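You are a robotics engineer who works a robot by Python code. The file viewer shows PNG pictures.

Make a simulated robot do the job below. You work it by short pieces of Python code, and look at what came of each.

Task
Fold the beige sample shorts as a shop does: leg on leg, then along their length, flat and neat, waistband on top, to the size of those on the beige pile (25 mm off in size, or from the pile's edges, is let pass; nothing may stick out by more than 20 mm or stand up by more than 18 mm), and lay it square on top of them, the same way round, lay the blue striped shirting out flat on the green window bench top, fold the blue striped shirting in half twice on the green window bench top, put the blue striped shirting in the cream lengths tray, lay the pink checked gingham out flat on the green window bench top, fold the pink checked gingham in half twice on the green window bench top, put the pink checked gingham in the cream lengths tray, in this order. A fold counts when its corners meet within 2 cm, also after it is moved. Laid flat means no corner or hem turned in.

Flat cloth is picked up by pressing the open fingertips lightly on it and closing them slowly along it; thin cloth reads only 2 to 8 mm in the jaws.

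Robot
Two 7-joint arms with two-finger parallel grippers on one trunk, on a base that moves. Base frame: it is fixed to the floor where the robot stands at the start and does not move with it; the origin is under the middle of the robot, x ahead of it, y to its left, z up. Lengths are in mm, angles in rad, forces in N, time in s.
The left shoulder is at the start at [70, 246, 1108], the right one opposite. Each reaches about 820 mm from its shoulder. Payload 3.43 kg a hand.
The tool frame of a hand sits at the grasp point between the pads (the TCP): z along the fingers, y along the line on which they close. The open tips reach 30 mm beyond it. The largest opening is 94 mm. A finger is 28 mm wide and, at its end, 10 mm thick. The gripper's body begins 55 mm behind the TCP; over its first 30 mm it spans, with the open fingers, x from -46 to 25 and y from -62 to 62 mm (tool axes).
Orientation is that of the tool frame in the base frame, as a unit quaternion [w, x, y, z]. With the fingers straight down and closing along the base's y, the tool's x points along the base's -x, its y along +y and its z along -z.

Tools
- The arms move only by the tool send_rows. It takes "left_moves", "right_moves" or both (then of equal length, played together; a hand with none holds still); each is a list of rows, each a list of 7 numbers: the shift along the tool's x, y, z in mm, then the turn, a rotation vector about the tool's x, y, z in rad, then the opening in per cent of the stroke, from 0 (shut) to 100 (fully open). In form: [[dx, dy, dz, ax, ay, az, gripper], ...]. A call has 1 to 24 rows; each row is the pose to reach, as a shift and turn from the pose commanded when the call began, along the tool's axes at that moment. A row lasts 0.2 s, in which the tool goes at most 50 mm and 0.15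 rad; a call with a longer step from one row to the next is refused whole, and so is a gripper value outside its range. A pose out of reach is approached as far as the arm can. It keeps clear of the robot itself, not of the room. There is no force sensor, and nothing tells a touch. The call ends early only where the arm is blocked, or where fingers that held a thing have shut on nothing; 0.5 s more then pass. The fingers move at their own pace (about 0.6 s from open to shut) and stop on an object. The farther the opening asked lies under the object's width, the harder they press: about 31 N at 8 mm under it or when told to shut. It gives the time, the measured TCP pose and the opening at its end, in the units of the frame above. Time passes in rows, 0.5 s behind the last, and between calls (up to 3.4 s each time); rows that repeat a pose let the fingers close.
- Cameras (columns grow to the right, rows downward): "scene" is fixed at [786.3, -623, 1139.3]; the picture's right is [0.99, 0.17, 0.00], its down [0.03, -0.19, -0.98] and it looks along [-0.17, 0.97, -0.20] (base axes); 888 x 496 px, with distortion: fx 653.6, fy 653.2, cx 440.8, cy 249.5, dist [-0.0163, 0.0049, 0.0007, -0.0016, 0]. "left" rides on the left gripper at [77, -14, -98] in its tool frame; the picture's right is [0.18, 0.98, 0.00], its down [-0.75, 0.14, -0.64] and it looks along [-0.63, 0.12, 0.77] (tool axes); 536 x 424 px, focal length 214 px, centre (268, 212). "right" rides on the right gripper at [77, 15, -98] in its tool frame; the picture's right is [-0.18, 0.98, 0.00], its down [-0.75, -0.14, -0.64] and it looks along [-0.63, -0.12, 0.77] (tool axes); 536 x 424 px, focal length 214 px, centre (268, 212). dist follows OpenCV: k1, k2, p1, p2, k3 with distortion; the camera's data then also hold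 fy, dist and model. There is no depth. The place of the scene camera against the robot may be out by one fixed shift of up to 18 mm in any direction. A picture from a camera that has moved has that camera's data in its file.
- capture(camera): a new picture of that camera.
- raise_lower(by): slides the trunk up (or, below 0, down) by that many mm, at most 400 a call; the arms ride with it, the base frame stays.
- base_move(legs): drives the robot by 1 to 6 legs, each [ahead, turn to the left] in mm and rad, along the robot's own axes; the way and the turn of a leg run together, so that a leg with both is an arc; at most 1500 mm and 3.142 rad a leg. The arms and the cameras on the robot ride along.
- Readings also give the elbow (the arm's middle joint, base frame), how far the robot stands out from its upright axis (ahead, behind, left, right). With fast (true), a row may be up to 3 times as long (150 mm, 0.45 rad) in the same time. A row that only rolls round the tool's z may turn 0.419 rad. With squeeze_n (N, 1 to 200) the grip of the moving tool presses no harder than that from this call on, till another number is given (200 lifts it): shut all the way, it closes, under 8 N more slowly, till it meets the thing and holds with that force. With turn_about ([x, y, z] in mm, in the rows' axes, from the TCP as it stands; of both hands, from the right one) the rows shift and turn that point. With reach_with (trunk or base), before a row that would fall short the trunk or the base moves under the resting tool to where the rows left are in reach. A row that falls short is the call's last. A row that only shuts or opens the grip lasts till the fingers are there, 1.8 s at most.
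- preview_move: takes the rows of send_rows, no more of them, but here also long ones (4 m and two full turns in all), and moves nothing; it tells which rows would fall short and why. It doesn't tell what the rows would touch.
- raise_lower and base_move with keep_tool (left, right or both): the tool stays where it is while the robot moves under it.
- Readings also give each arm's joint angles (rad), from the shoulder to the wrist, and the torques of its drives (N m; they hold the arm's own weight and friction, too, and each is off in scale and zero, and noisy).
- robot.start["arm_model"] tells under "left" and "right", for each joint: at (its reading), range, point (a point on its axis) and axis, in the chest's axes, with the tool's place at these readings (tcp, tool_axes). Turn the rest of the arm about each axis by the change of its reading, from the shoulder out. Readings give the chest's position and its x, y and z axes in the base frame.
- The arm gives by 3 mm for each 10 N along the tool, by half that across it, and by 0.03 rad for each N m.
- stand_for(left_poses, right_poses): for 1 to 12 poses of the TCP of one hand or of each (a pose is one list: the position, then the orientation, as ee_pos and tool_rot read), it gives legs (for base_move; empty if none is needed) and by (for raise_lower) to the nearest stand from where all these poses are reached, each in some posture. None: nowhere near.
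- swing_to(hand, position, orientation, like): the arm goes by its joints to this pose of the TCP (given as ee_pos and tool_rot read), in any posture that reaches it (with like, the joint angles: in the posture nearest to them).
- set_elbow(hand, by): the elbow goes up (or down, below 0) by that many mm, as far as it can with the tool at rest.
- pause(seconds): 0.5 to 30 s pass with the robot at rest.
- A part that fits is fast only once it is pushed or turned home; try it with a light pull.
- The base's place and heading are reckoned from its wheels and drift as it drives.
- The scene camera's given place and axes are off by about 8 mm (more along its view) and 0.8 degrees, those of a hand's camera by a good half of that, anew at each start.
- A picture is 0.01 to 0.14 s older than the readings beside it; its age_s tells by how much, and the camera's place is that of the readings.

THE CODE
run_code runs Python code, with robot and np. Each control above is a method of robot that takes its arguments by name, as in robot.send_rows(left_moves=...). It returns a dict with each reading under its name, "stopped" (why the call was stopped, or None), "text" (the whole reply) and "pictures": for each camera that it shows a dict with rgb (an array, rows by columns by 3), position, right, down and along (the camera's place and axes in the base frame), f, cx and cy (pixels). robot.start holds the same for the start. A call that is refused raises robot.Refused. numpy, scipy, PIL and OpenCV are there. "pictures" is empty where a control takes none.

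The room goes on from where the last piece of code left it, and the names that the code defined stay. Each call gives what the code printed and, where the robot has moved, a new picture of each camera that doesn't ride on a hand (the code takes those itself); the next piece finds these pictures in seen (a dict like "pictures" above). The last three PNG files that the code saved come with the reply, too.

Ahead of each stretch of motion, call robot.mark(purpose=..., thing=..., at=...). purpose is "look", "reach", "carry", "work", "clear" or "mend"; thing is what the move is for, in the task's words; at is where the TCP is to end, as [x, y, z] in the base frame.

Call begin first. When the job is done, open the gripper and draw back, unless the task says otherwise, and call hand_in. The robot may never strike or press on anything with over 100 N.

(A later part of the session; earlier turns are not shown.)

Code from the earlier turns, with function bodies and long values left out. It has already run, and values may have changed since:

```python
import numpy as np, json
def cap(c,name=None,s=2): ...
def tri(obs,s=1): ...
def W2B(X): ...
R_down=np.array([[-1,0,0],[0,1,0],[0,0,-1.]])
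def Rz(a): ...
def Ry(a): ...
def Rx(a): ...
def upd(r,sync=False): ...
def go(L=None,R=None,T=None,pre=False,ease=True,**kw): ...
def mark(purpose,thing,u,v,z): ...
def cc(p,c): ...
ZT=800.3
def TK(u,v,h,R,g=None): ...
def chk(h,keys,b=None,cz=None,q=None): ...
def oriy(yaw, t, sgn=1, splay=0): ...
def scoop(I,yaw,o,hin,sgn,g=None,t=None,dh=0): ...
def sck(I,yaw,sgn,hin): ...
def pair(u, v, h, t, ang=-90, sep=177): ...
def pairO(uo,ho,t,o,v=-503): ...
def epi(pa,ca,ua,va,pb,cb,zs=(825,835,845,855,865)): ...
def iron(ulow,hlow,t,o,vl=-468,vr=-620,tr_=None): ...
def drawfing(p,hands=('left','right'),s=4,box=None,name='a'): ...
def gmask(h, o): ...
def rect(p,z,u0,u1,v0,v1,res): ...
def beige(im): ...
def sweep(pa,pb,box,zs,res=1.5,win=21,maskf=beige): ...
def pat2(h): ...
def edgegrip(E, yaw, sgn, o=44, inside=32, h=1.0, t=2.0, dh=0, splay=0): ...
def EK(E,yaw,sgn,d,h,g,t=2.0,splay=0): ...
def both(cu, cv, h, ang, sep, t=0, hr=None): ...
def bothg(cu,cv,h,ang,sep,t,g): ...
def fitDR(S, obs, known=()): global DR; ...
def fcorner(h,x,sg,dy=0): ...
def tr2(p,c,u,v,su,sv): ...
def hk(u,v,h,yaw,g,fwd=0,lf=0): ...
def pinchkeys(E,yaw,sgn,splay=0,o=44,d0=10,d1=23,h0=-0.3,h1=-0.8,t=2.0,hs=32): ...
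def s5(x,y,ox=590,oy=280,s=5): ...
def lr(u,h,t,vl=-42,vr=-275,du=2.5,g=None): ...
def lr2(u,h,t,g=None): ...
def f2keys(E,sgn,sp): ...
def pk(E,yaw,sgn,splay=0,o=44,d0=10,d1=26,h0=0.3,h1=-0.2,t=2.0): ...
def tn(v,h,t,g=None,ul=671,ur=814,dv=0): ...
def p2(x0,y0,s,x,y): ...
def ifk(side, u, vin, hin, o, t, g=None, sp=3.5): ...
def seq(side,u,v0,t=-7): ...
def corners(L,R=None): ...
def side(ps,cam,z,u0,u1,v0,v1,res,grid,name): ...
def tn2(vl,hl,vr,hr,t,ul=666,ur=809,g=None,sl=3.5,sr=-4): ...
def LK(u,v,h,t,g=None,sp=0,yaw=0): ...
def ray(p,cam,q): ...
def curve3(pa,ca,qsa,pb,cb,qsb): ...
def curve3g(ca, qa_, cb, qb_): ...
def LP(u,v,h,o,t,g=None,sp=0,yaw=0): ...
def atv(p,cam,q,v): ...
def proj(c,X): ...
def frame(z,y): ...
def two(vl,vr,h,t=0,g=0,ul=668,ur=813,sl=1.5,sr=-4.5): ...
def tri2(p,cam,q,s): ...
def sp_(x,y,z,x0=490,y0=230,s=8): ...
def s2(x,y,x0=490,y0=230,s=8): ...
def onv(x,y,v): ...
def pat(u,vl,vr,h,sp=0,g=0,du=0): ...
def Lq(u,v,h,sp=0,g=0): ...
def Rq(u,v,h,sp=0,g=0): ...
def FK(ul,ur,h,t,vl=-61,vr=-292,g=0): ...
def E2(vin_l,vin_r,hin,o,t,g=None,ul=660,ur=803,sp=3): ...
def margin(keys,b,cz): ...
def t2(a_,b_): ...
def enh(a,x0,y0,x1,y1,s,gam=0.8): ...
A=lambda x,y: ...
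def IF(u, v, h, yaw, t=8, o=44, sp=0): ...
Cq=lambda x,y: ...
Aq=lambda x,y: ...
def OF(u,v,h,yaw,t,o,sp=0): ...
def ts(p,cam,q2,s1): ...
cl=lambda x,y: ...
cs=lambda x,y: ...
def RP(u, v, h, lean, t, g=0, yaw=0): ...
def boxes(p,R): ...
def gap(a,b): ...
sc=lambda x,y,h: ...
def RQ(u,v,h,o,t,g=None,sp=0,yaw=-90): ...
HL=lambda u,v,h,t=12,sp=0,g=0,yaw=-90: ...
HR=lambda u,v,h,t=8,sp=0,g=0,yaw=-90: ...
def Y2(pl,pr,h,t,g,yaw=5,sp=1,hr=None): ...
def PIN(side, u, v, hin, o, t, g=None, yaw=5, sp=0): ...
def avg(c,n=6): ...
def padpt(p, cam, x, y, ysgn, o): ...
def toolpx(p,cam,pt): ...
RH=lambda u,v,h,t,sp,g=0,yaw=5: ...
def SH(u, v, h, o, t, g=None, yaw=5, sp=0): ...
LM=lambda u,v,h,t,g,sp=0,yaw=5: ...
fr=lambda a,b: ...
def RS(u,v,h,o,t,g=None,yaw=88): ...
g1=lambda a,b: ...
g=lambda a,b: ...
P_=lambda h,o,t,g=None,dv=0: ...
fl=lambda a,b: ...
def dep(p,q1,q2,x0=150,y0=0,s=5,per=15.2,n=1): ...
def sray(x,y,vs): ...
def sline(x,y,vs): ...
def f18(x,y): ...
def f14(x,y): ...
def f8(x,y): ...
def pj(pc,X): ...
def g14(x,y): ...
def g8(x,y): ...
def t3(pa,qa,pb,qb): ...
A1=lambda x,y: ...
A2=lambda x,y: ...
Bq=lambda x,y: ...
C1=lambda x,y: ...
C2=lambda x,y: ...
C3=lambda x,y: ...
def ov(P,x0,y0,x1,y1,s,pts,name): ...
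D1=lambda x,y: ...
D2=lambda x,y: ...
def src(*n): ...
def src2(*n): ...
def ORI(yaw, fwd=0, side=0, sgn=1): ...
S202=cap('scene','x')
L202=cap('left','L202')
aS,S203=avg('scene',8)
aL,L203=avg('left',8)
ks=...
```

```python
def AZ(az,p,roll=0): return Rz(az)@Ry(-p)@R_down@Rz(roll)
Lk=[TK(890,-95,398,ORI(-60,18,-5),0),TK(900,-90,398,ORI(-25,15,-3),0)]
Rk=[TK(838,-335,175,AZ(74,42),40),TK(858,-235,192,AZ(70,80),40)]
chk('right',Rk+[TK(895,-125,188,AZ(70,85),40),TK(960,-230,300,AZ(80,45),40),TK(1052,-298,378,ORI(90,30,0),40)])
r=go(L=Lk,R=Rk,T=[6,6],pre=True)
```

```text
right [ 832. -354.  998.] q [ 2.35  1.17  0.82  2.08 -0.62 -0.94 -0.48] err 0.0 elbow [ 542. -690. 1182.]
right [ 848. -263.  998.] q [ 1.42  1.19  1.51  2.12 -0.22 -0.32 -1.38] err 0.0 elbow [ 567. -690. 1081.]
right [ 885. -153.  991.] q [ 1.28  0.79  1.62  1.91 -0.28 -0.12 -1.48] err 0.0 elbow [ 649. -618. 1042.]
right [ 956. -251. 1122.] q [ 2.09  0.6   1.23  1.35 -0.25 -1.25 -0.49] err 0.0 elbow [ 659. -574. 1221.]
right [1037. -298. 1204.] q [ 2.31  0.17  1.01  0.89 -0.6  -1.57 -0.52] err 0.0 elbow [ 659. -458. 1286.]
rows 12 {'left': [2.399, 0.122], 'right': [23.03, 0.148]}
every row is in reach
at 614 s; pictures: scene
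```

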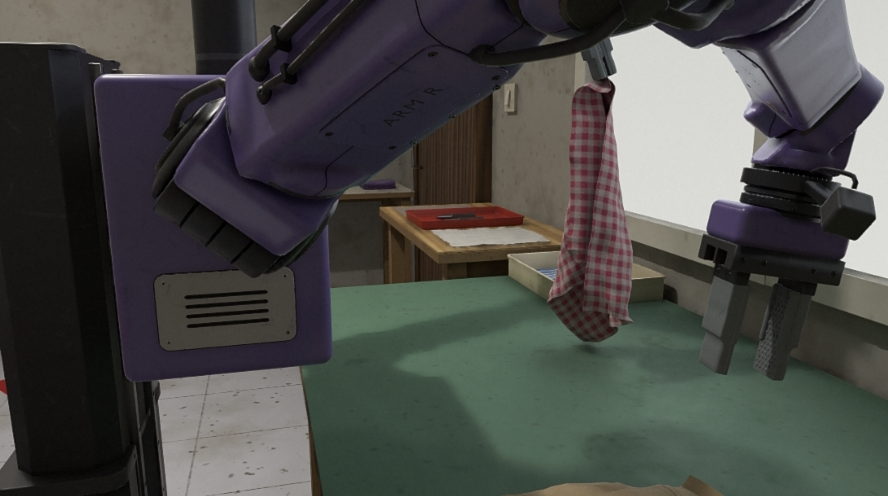

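```python
mark('reach','pink checked gingham',848,-263,ZT+197)
r=go(L=Lk,R=Rk,T=[7,7])
aS,S204=avg('scene',3);enh(aS,500,50,740,390,3).save('a.png')
aL,L204=avg('left',3);enh(aL,0,0,536,424,2).save('b.png')
aR,R204=avg('right',3);enh(aR,0,0,536,424,2).save('c.png')
```

```text
rows 14 {'left': [2.077, 0.106], 'right': [19.619, 0.127]}
t 617.6 stopped None base [ 3.642e+02 -1.856e+02 -1.000e-01] chest z 1103.4
left [ 893.3  -88.7 1226.9] err [ 1.1 -0.3 -0.3] rot err [ 0.3  0.  -0.1] open 2.2 q [2.59, 0.34, 1.0, 1.32, -0.22, -1.82, 0.87] elbow [ 594.  132. 1334.]
right [ 848.4 -262.9  997.3] err [ 0.5 -0.1 -0.2] rot err [-0.1  0.2  0.1] open 40.0 q [1.5, 1.19, 1.42, 2.13, -0.13, -0.3, -1.47] elbow [ 574. -693. 1090.]
at 618 s; pictures: scene, a.png, b.png, c.png
```

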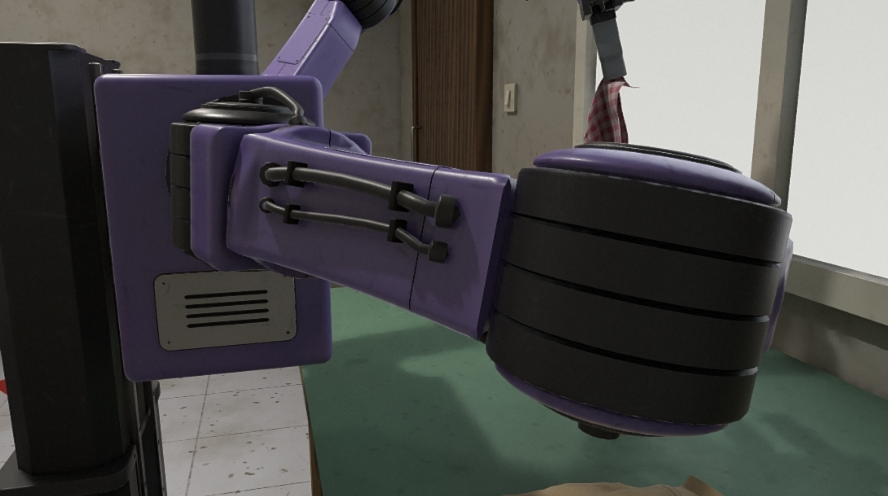

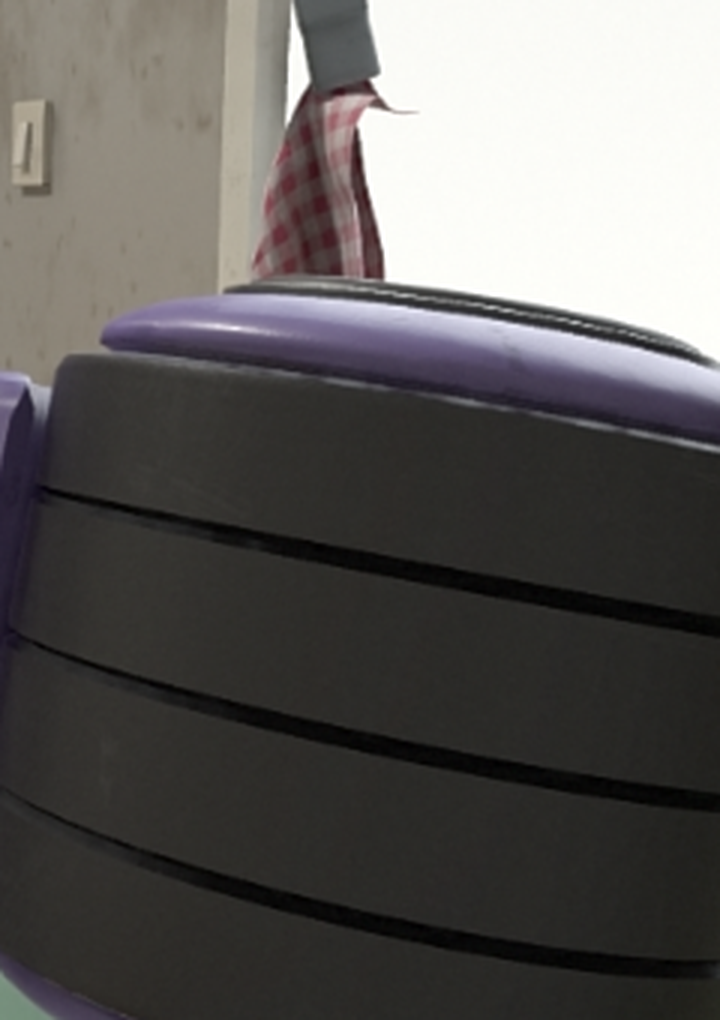

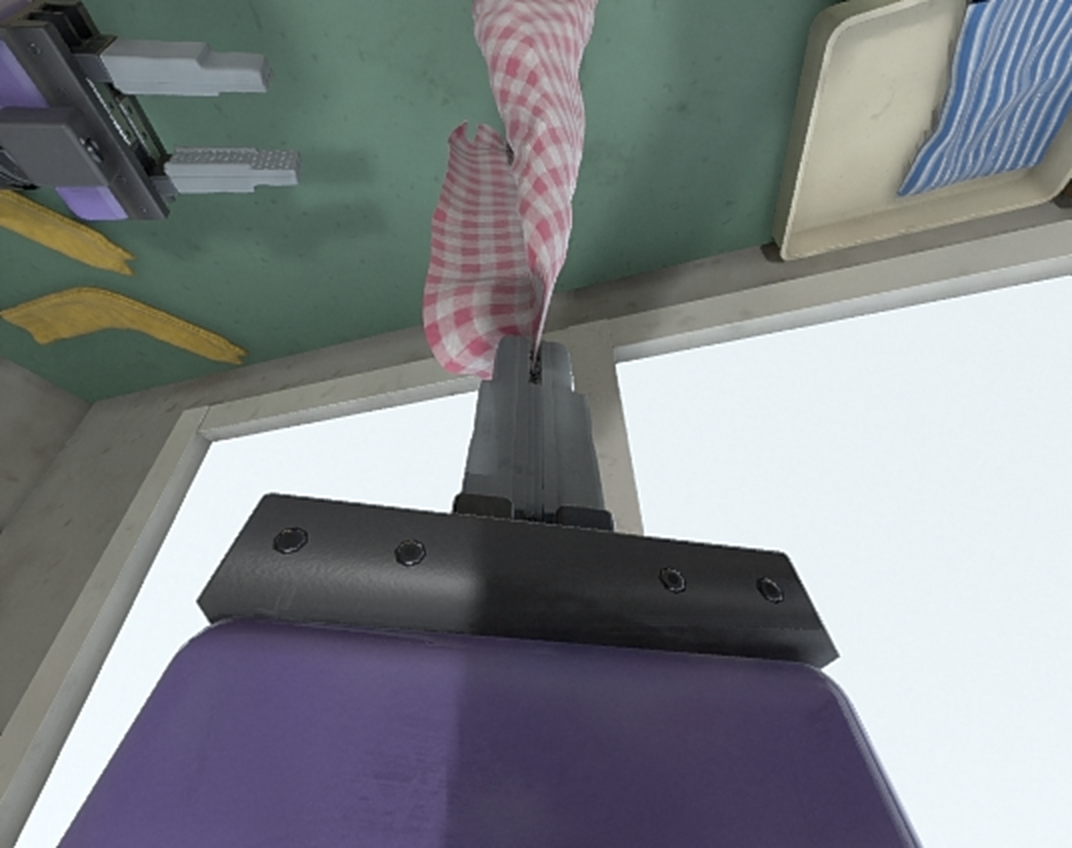

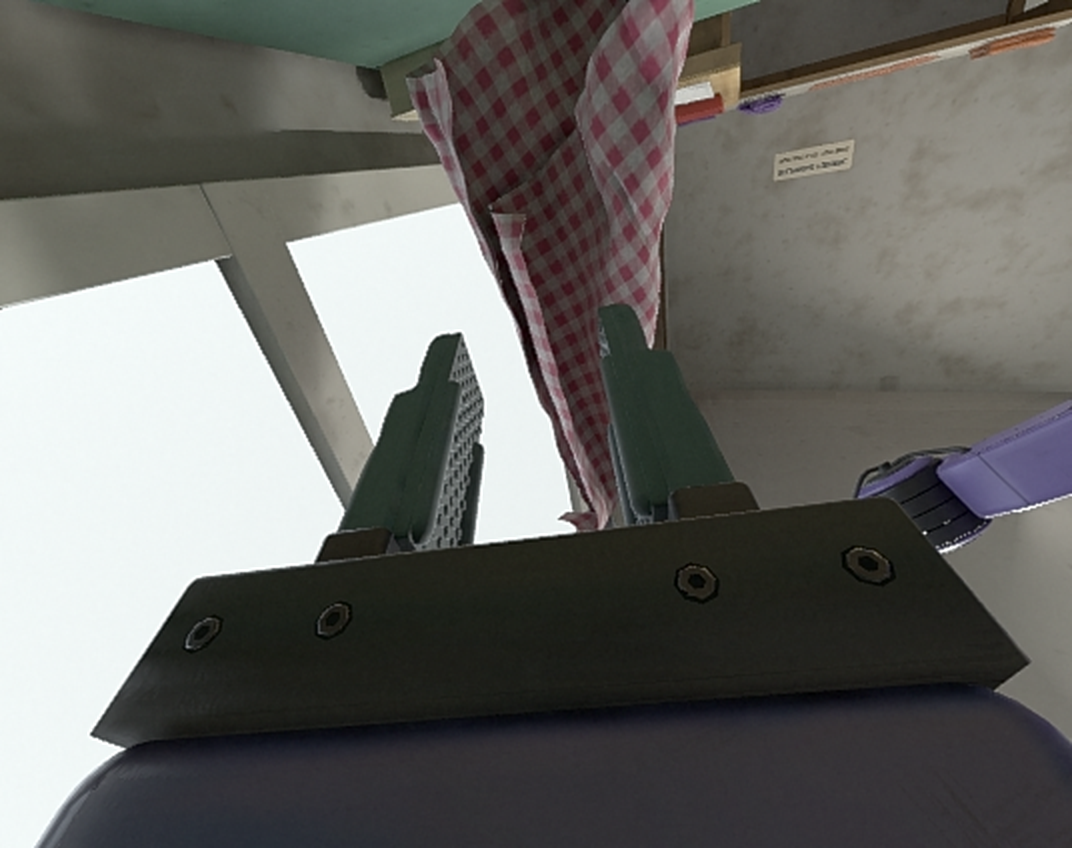

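```python
aL,L205=avg('left',6);enh(aL,200,40,300,200,6).save('b.png')
aR,R205=avg('right',6);enh(aR,195,20,345,200,6).save('c.png')
def tlr(pl,ql,pr,qr):
    X,res=tri([(cc(pl,'left'),*ql),(cc(pr,'right'),*qr)],2);X=W2B(X);X[2]-=ZT;return X.round(1),res
print(tlr(L205,(466,122),R205,(526,214)),tlr(L205,(450,135),R205,(496,214)))
```

```text
(array([ 897.4, -133.1,  157.5]), [0.9, 0.9]) (array([ 904.4, -148.7,  153.8]), [0.4, 0.4])
at 618 s; pictures: b.png, c.png
```

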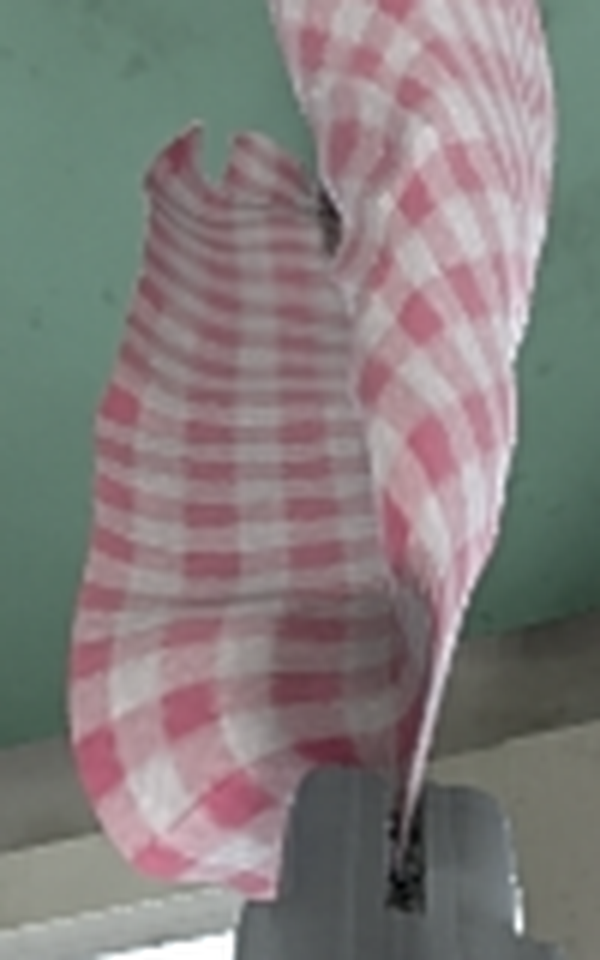

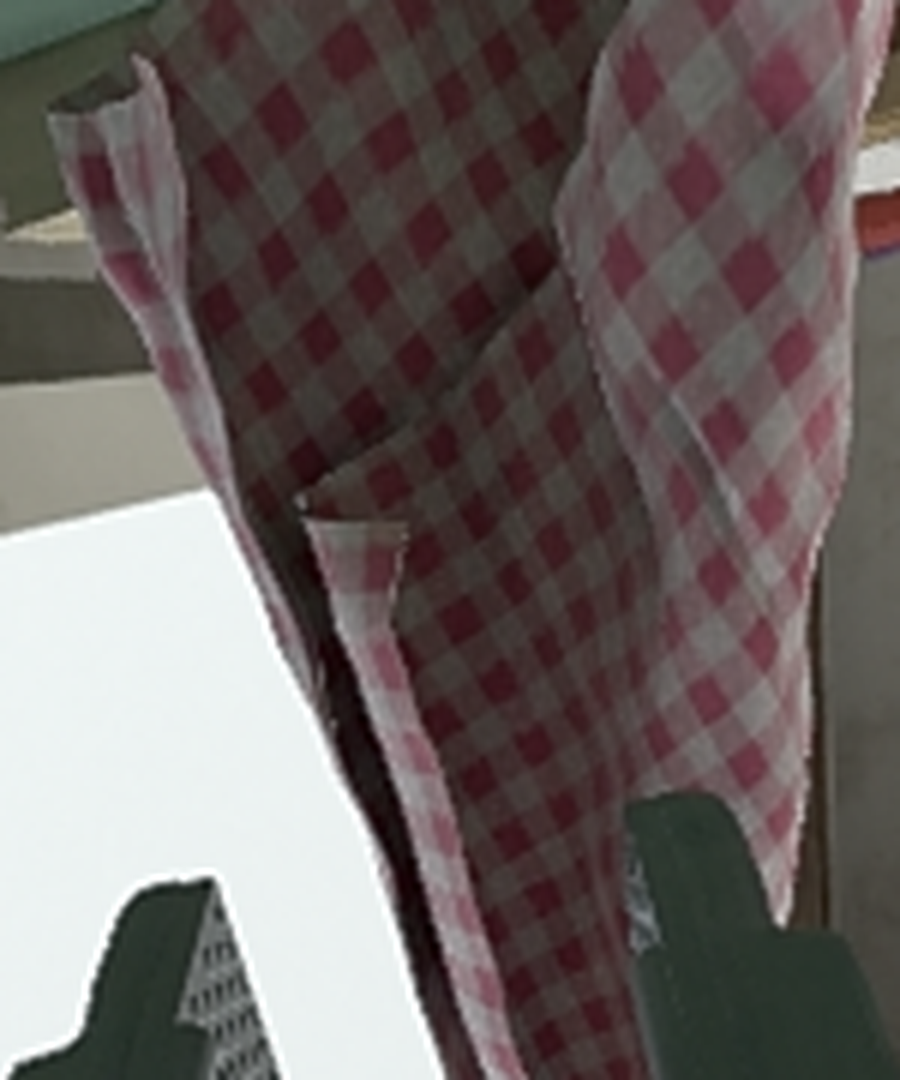

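```python
Lp={'tip':(197,120),'side':(145,180),'notch':(220,185),'bulge':(240,130),'end':(315,180)}
Rp={'r405':(405,523),'r305':(305,520),'r300':(298,498),'r440':(440,395),'r560':(560,262)}
for a,qa in Lp.items():
    print(a,[(b,)+tuple(map(lambda x:np.round(x,1).tolist(),tlr(L205,p2(200,40,6,*qa),R205,p2(195,20,6,*qb)))) for b,qb in Rp.items() if tlr(L205,p2(200,40,6,*qa),R205,p2(195,20,6,*qb))[1][0]<5])
for nm,p,c in(('L',L205,'left'),('R',R205,'right')): print(nm,(W2B(cc(p,c)['position'])-[0,0,ZT]).round())
enh(aL,215,52,260,100,20).save('b.png');enh(aR,235,85,285,135,20,0.6).save('c.png')
```

```text
tip [('r405', [897.0, -133.2, 157.2], [0.1, 0.1])]
side [('r305', [906.3, -150.9, 153.5], [0.4, 0.4]), ('r300', [906.9, -151.3, 150.5], [0.9, 0.9])]
notch [('r305', [913.3, -134.5, 153.6], [1.0, 1.0]), ('r300', [914.0, -134.9, 150.4], [0.5, 0.5])]
bulge [('r405', [901.1, -124.2, 157.8], [0.2, 0.2])]
end [('r405', [911.3, -108.7, 160.1], [3.7, 3.7]), ('r305', [921.1, -113.3, 153.5], [3.9, 3.9]), ('r300', [922.0, -113.6, 149.9], [3.4, 3.4])]
L [789. -60. 502.]
R [ 804. -349.  144.]
at 618 s; pictures: b.png, c.png
```

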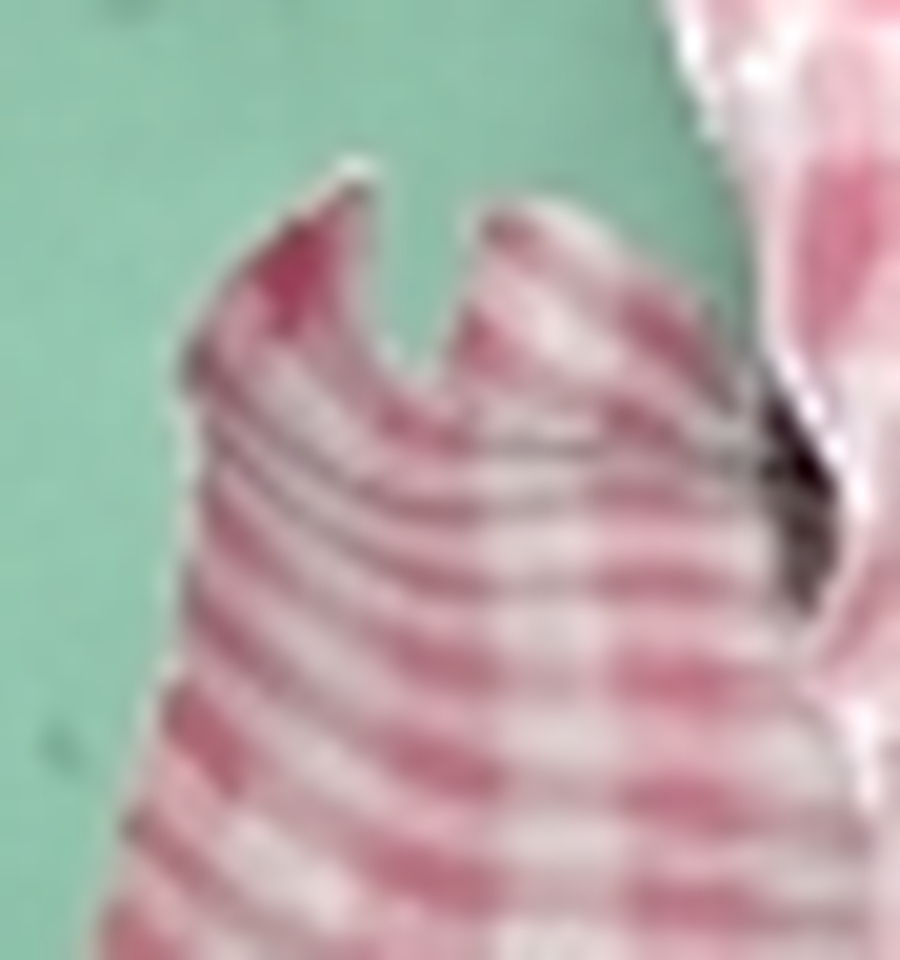

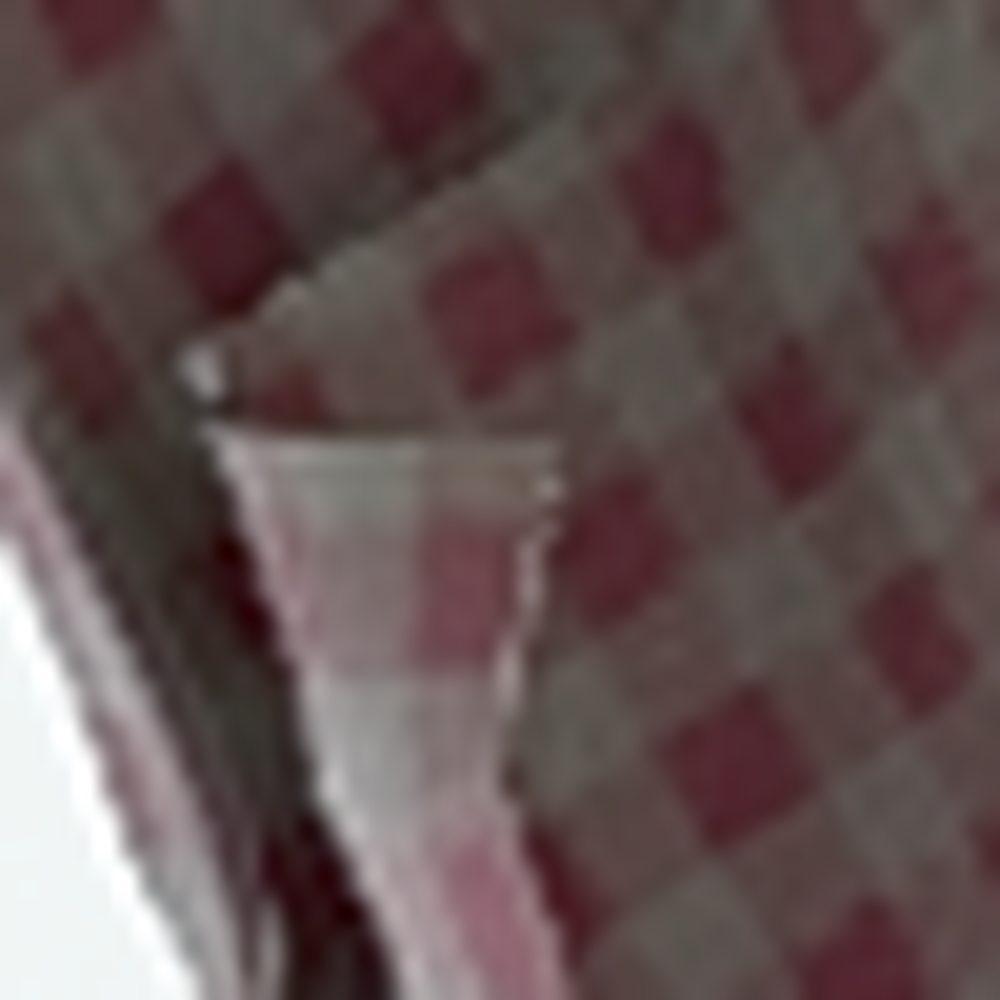

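```python
from PIL import ImageDraw
print(tlr(L205,p2(200,40,6,145,180),R205,p2(195,20,6,390,620)),tlr(L205,p2(200,40,6,100,410),R205,p2(195,20,6,490,980)))
def drawf(arr,p,cam,box,s,keys,name,gam=0.8):
    im=enh(arr,*box,s,gam);d=ImageDraw.Draw(im)
    for (P,R,g),col in zip(keys,['lime','yellow','cyan']):
        o=g*0.94/2
        for sg in(-1,1):
            for y in(o,o+10):
                pts=[P+R@np.array([x,sg*y,z])-[0,0,ZT] for x,z in((-14,0),(-14,30),(14,30),(14,0))]
                q=[pj(cc(p,cam),X) for X in pts];d.line([((a+.5-box[0])*s,(b+.5-box[1])*s) for a,b in q],fill=col,width=2 if y==o else 1)
    im.save(name)
kG=TK(912.6,-128,168,AZ(45,85),32)
drawf(aL,L205,'left',(180,20,320,170),6,[kG],'b.png');drawf(aR,R205,'right',(195,20,345,200),6,[kG],'c.png')
chk('right',[TK(872,-170,170,AZ(47,84),32),kG])
```

```text
(array([ 899.1, -145.6,  170.8]), [1.8, 1.8]) (array([ 901.9, -145.8,  242.6]), [12.4, 12.4])
right [ 852. -192.  973.] q [ 1.3   0.93  1.48  2.25 -0.5   0.61 -1.64] err 0.0 elbow [ 623. -646. 1048.]
right [ 891. -149.  971.] q [ 1.3   0.72  1.5   2.06 -0.5   0.67 -1.65] err 0.0 elbow [ 661. -601. 1038.]
at 618 s; pictures: b.png, c.png
```

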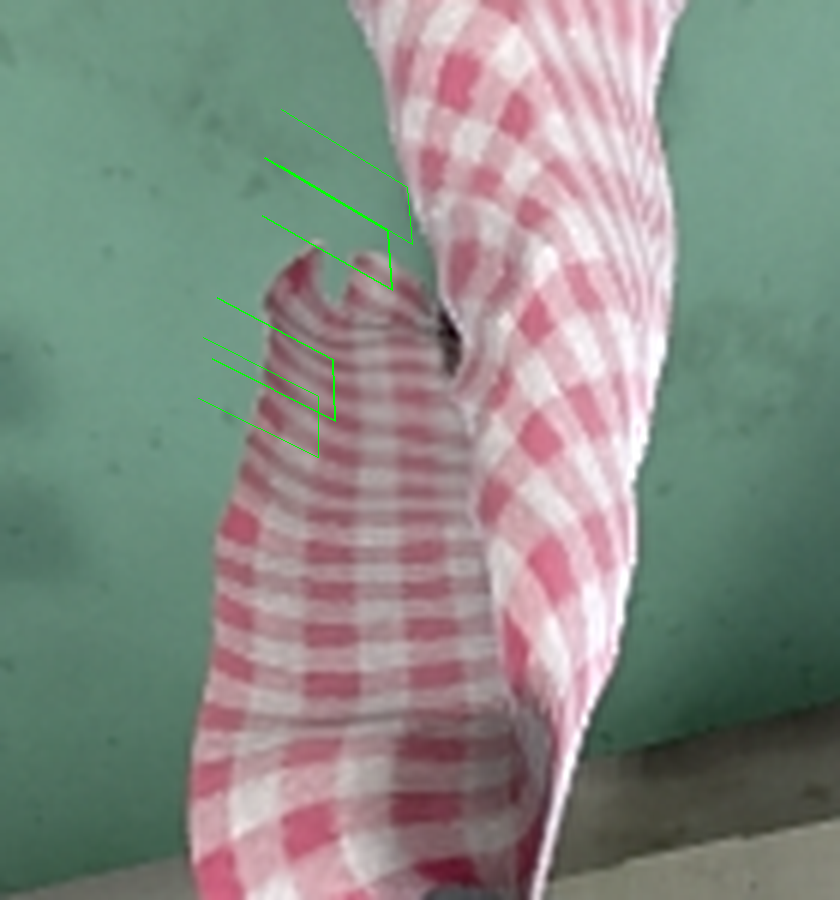

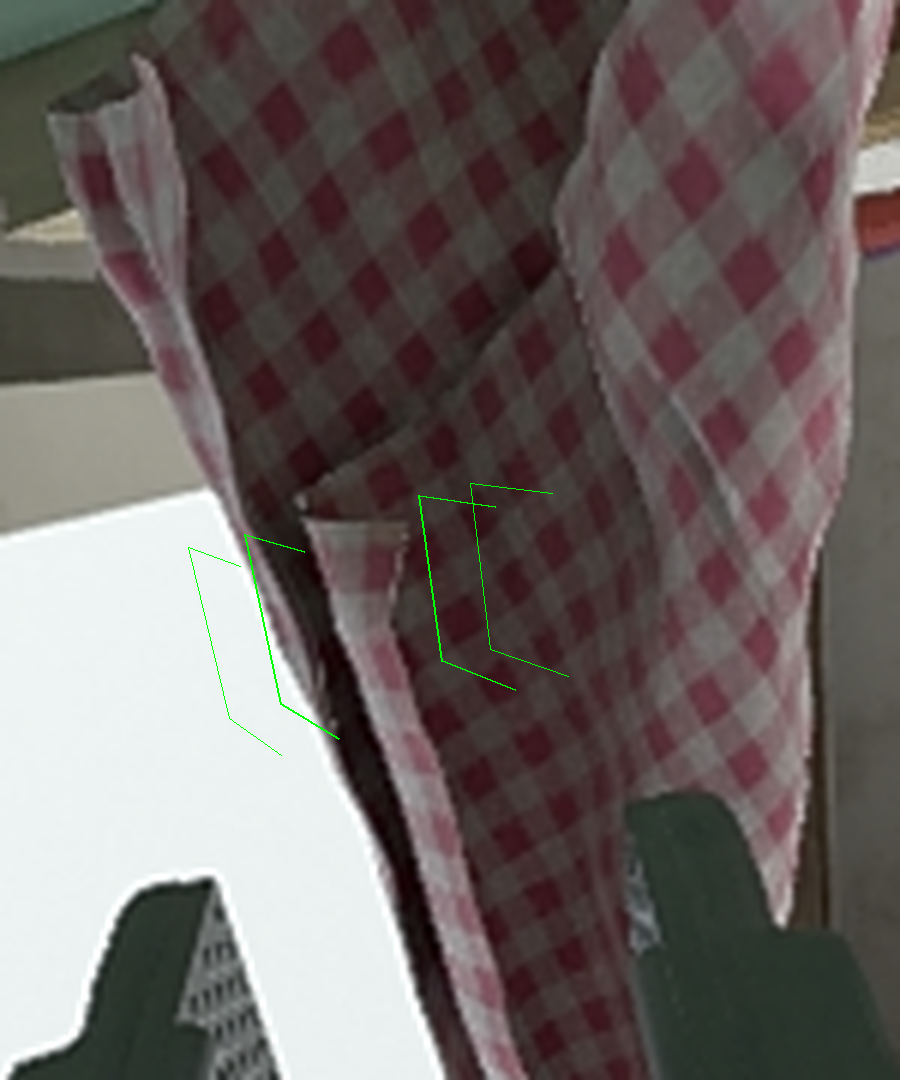

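```python
mark('reach','pink checked gingham',891,-149,ZT+171)
Rk=[TK(874,-170,170,AZ(48,84),32)]
r=go(R=Rk,T=[5],pre=True)
if 'short' not in r['text']: r=go(R=Rk,T=[5])
aL,L206=avg('left',4);enh(aL,130,20,320,170,5).save('b.png')
aR,R206=avg('right',4);enh(aR,160,0,400,220,4).save('c.png')
```

```text
rows 5 {'right': [18.559, 0.097]}
every row is in reach
rows 5 {'right': [18.559, 0.097]}
t 619.7 stopped None base [ 3.642e+02 -1.856e+02 -1.000e-01] chest z 1103.4
left [ 893.3  -88.6 1226.8] err [ 1.  -0.1 -0.4] rot err [ 0.3  0.  -0.1] open 2.2 q [2.59, 0.34, 1.0, 1.32, -0.22, -1.82, 0.87] elbow [ 594.  132. 1334.]
right [ 854.6 -191.9  973.1] err [ 0.6  0.2 -0.3] rot err [0.  0.1 0. ] open 31.1 q [1.21, 0.93, 1.57, 2.24, -0.44, 0.57, -1.72] elbow [ 622. -649. 1034.]
at 620 s; pictures: scene, b.png, c.png
```

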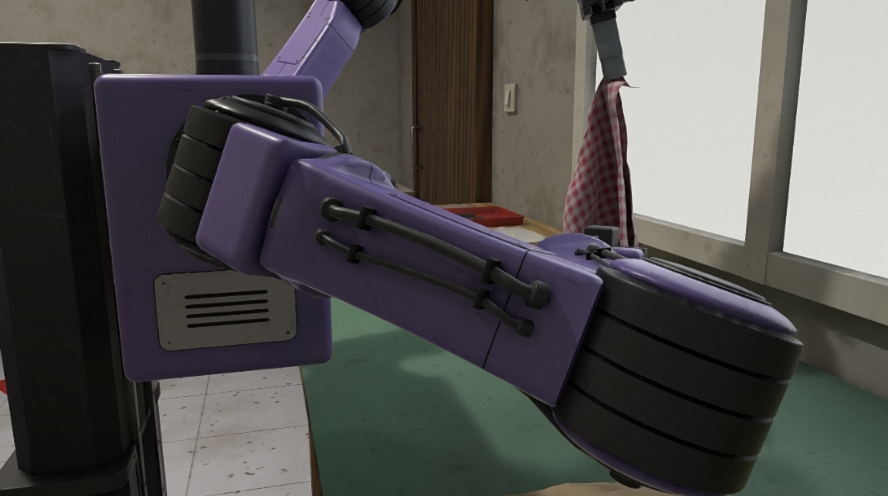

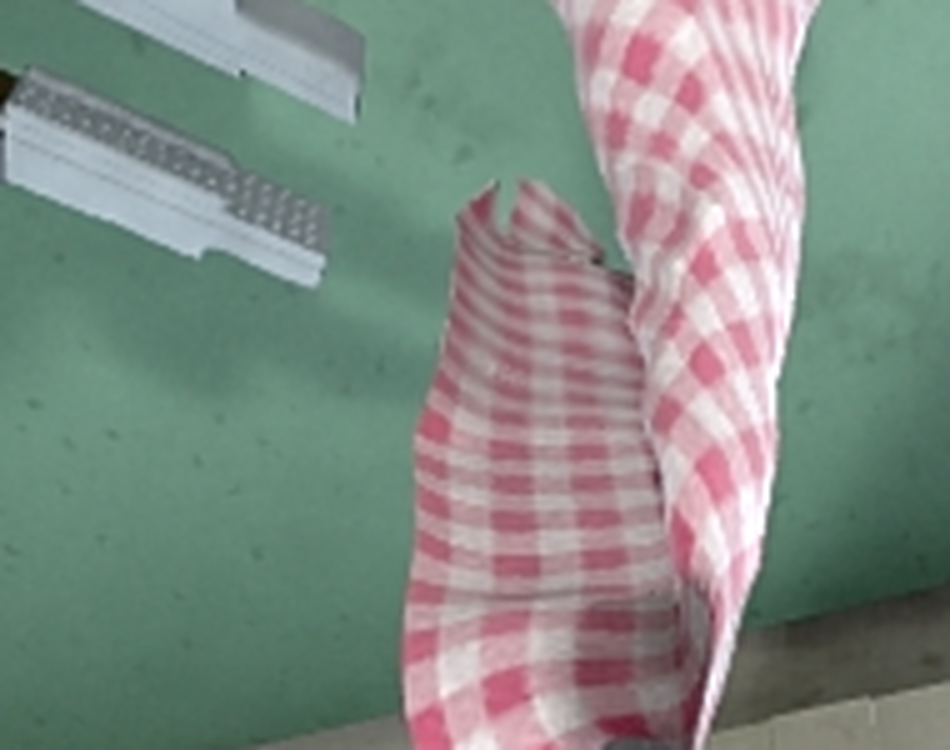

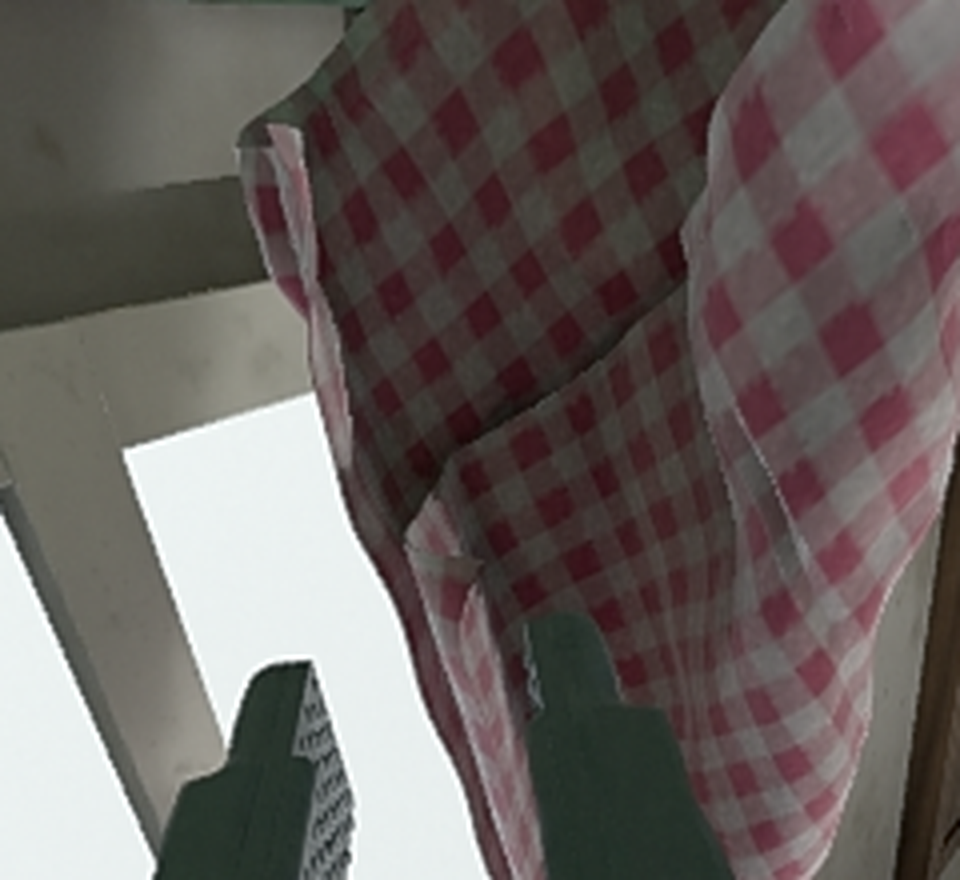

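```python
r=robot.pause(seconds=3);upd(r)
aL,L207=avg('left',4);enh(aL,130,20,320,170,5).save('b.png')
aR,R207=avg('right',4);enh(aR,160,0,400,220,4).save('c.png')
def trr(pa,qa,pb,qb):
    X,res=tri([(cc(pa,'right'),*qa),(cc(pb,'right'),*qb)],2);X=W2B(X);X[2]-=ZT;return X.round(1),res
print(trr(R205,p2(195,20,6,135,58),R206,p2(160,0,4,270,125)),trr(R205,p2(195,20,6,50,115),R206,p2(160,0,4,238,148)))
print((W2B(cc(R207,'right')['position'])-[0,0,ZT]).round())
print(tlr(L206,p2(130,20,5,497,180),R206,p2(160,0,4,482,565)),tlr(L206,p2(130,20,5,505,235),R206,p2(160,0,4,405,545)))
```

```text
(array([ 929.3, -129. ,   88.1]), [0.5, 0.5]) (array([ 955. , -116.4,   87.3]), [1.2, 1.2])
[ 783. -253.  114.]
(array([ 890.8, -135.5,  158.6]), [0.3, 0.3]) (array([ 905.4, -139.7,  154.2]), [0.2, 0.2])
at 623 s; pictures: scene, b.png, c.png
```

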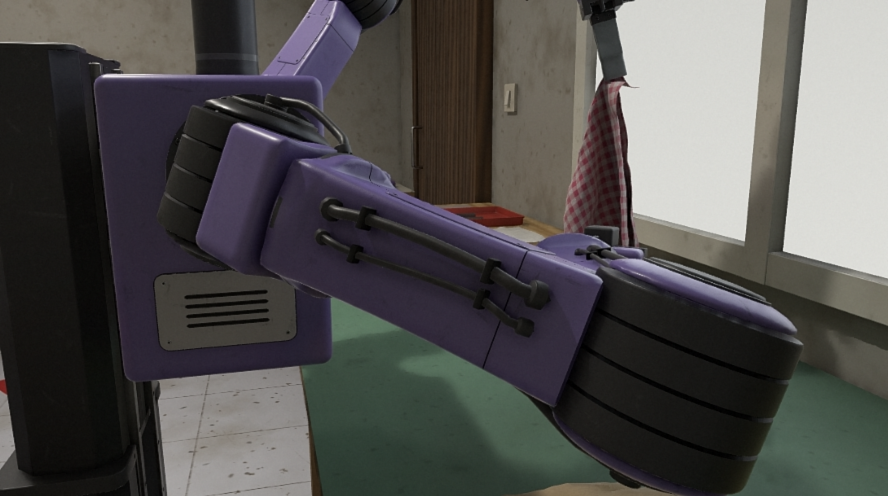

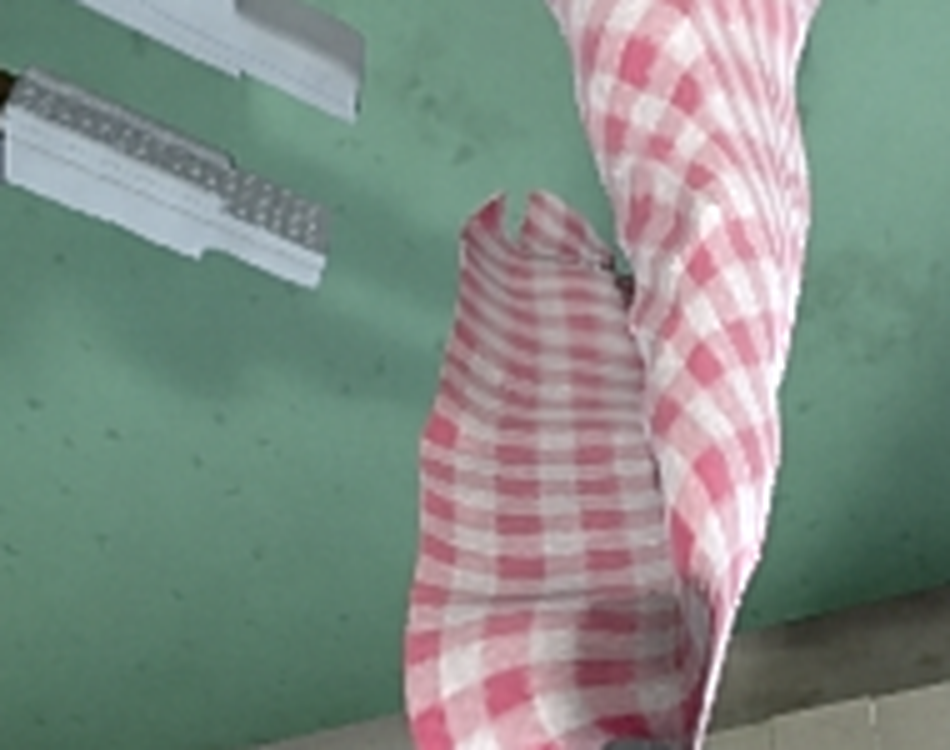

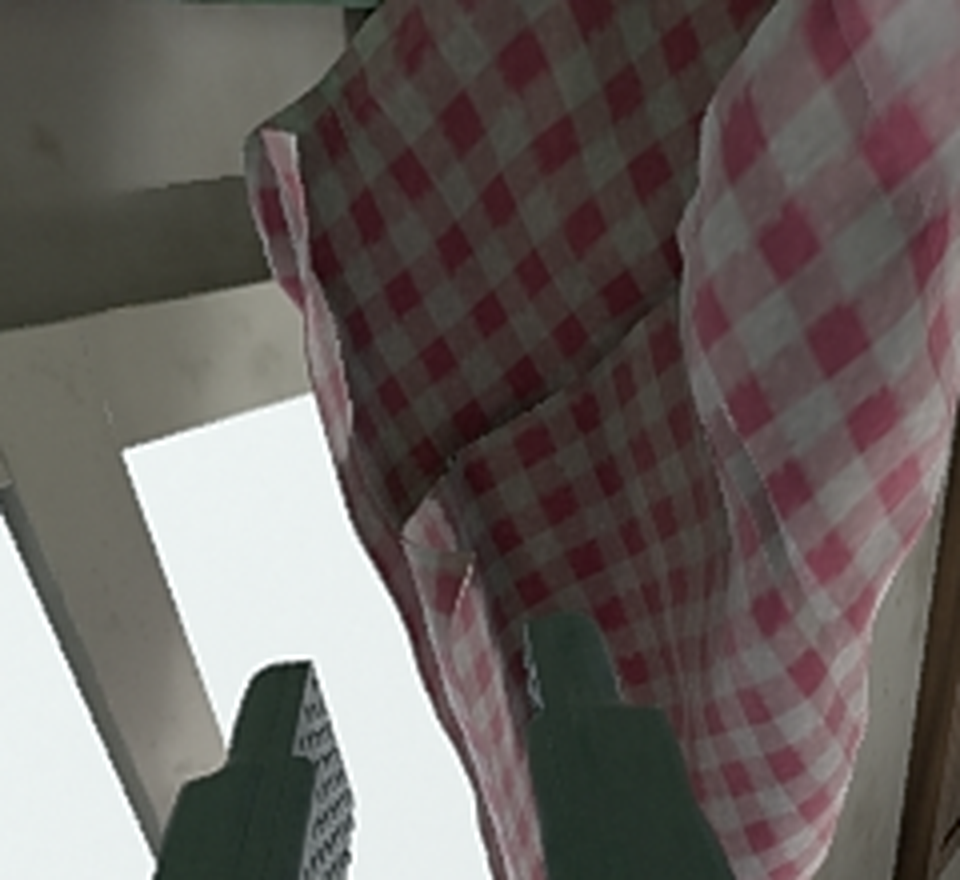

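```python
print(tlr(L207,p2(130,20,5,503,192),R207,p2(160,0,4,474,553)),tlr(L207,p2(130,20,5,513,243),R207,p2(160,0,4,402,540)))
Rk=[TK(908,-130.5,168,AZ(48,85),32)]
r=go(R=Rk,T=[4])
aL,L208=avg('left',4);enh(aL,150,10,320,150,6).save('b.png')
aR,R208=avg('right',4);enh(aR,160,20,400,270,4).save('c.png')
```

```text
(array([ 893.9, -134.8,  157.1]), [1.0, 1.0]) (array([ 907.8, -138.1,  153.9]), [0.4, 0.4])
rows 4 {'right': [15.801, 0.005]}
t 624.3 stopped None base [ 3.642e+02 -1.856e+02 -1.000e-01] chest z 1103.4
left [ 893.5  -88.3 1226.7] err [ 1.2  0.1 -0.5] rot err [ 0.3  0.  -0.1] open 2.2 q [2.59, 0.34, 1.0, 1.32, -0.22, -1.82, 0.87] elbow [ 593.  131. 1334.]
right [ 888.5 -152.3  971.4] err [0.5 0.4 0.5] rot err [-0.3  0.2  0. ] open 31.1 q [1.24, 0.75, 1.57, 2.06, -0.44, 0.57, -1.71] elbow [ 658. -610. 1027.]
at 624 s; pictures: scene, b.png, c.png
```

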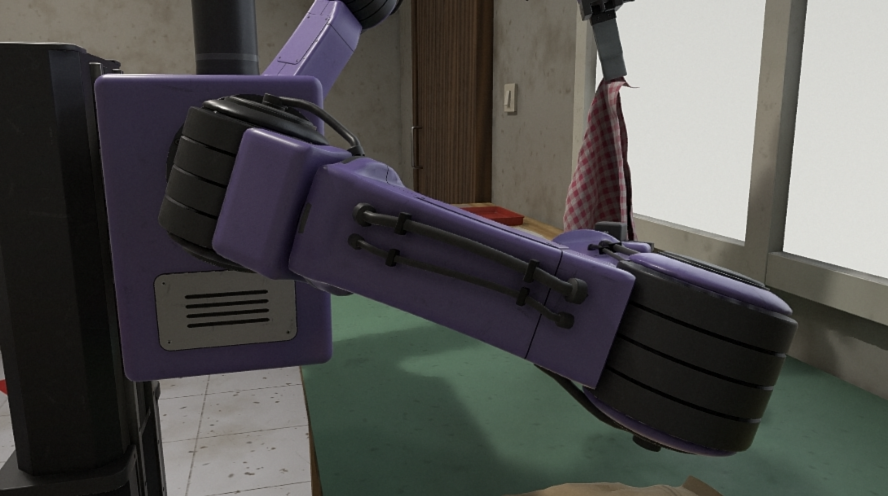

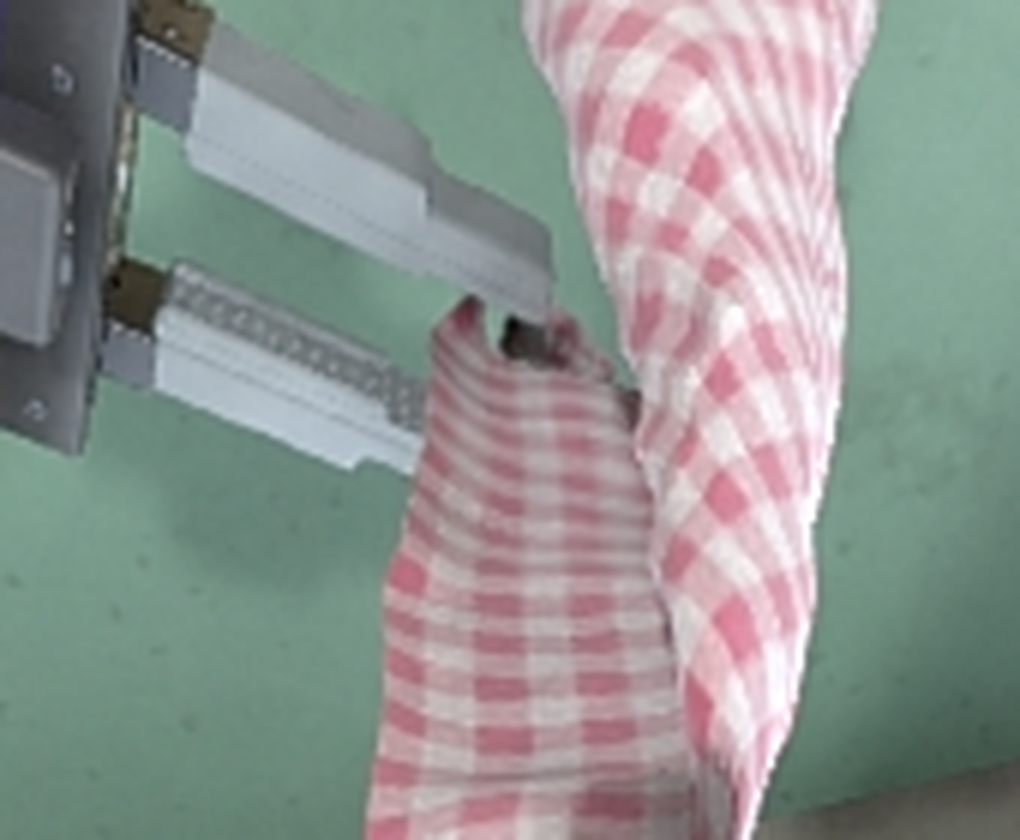

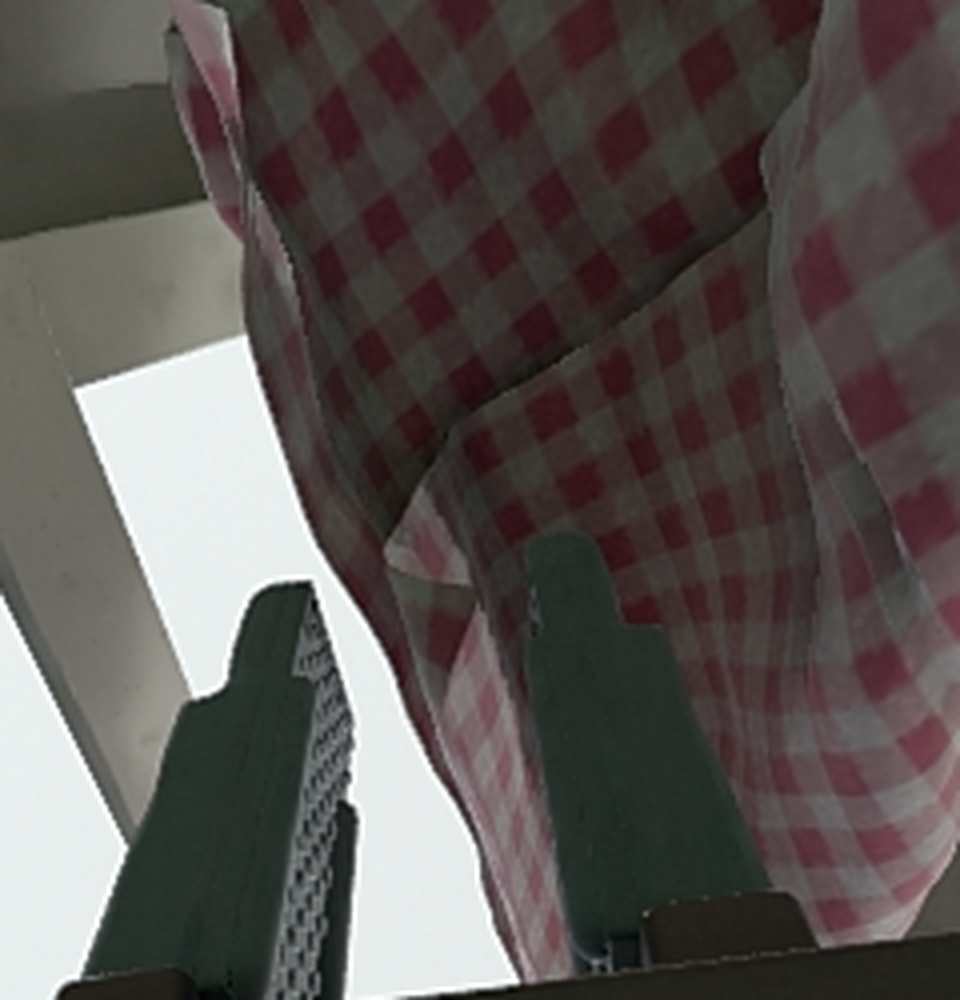

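```python
Rk=[TK(908,-131,168,AZ(34,85),25),TK(908.5,-131,168,AZ(27,85),12),TK(908.5,-131,168,AZ(26,85),0),TK(908.5,-131,168,AZ(26,85),0)]
chk('right',Rk[-1:])
r=go(R=Rk,T=[2,2,3,1],pre=True,ease=False)
if 'short' not in r['text']:
    mark('reach','pink checked gingham',882,-144,ZT+171)
    r=go(R=Rk,T=[2,2,3,1],ease=False,squeeze_n=20)
aL,L209=avg('left',4);enh(aL,150,10,320,150,6).save('b.png')
aR,R209=avg('right',4);enh(aR,160,20,400,270,4).save('c.png')
```

```text
right [ 882. -144.  971.] q [ 1.2   0.56  1.54  2.1  -0.66  1.29 -1.94] err 0.0 elbow [ 677. -560. 1009.]
rows 8 {'right': [3.457, 0.122]}
every row is in reach
rows 8 {'right': [3.457, 0.122]}
t 626.5 stopped None base [ 3.642e+02 -1.856e+02 -1.000e-01] chest z 1103.9
left [ 893.3  -88.5 1226.8] err [ 1.  -0.  -0.4] rot err [ 0.3  0.  -0.1] open 2.2 q [2.59, 0.34, 1.0, 1.32, -0.22, -1.82, 0.87] elbow [ 594.  132. 1335.]
right [ 882.3 -144.   970.4] err [ 0.7  0.1 -0.5] rot err [-0.1  0.2  0.1] open 1.9 q [1.19, 0.55, 1.55, 2.1, -0.66, 1.3, -1.95] elbow [ 681. -561. 1007.]
at 627 s; pictures: scene, b.png, c.png
```

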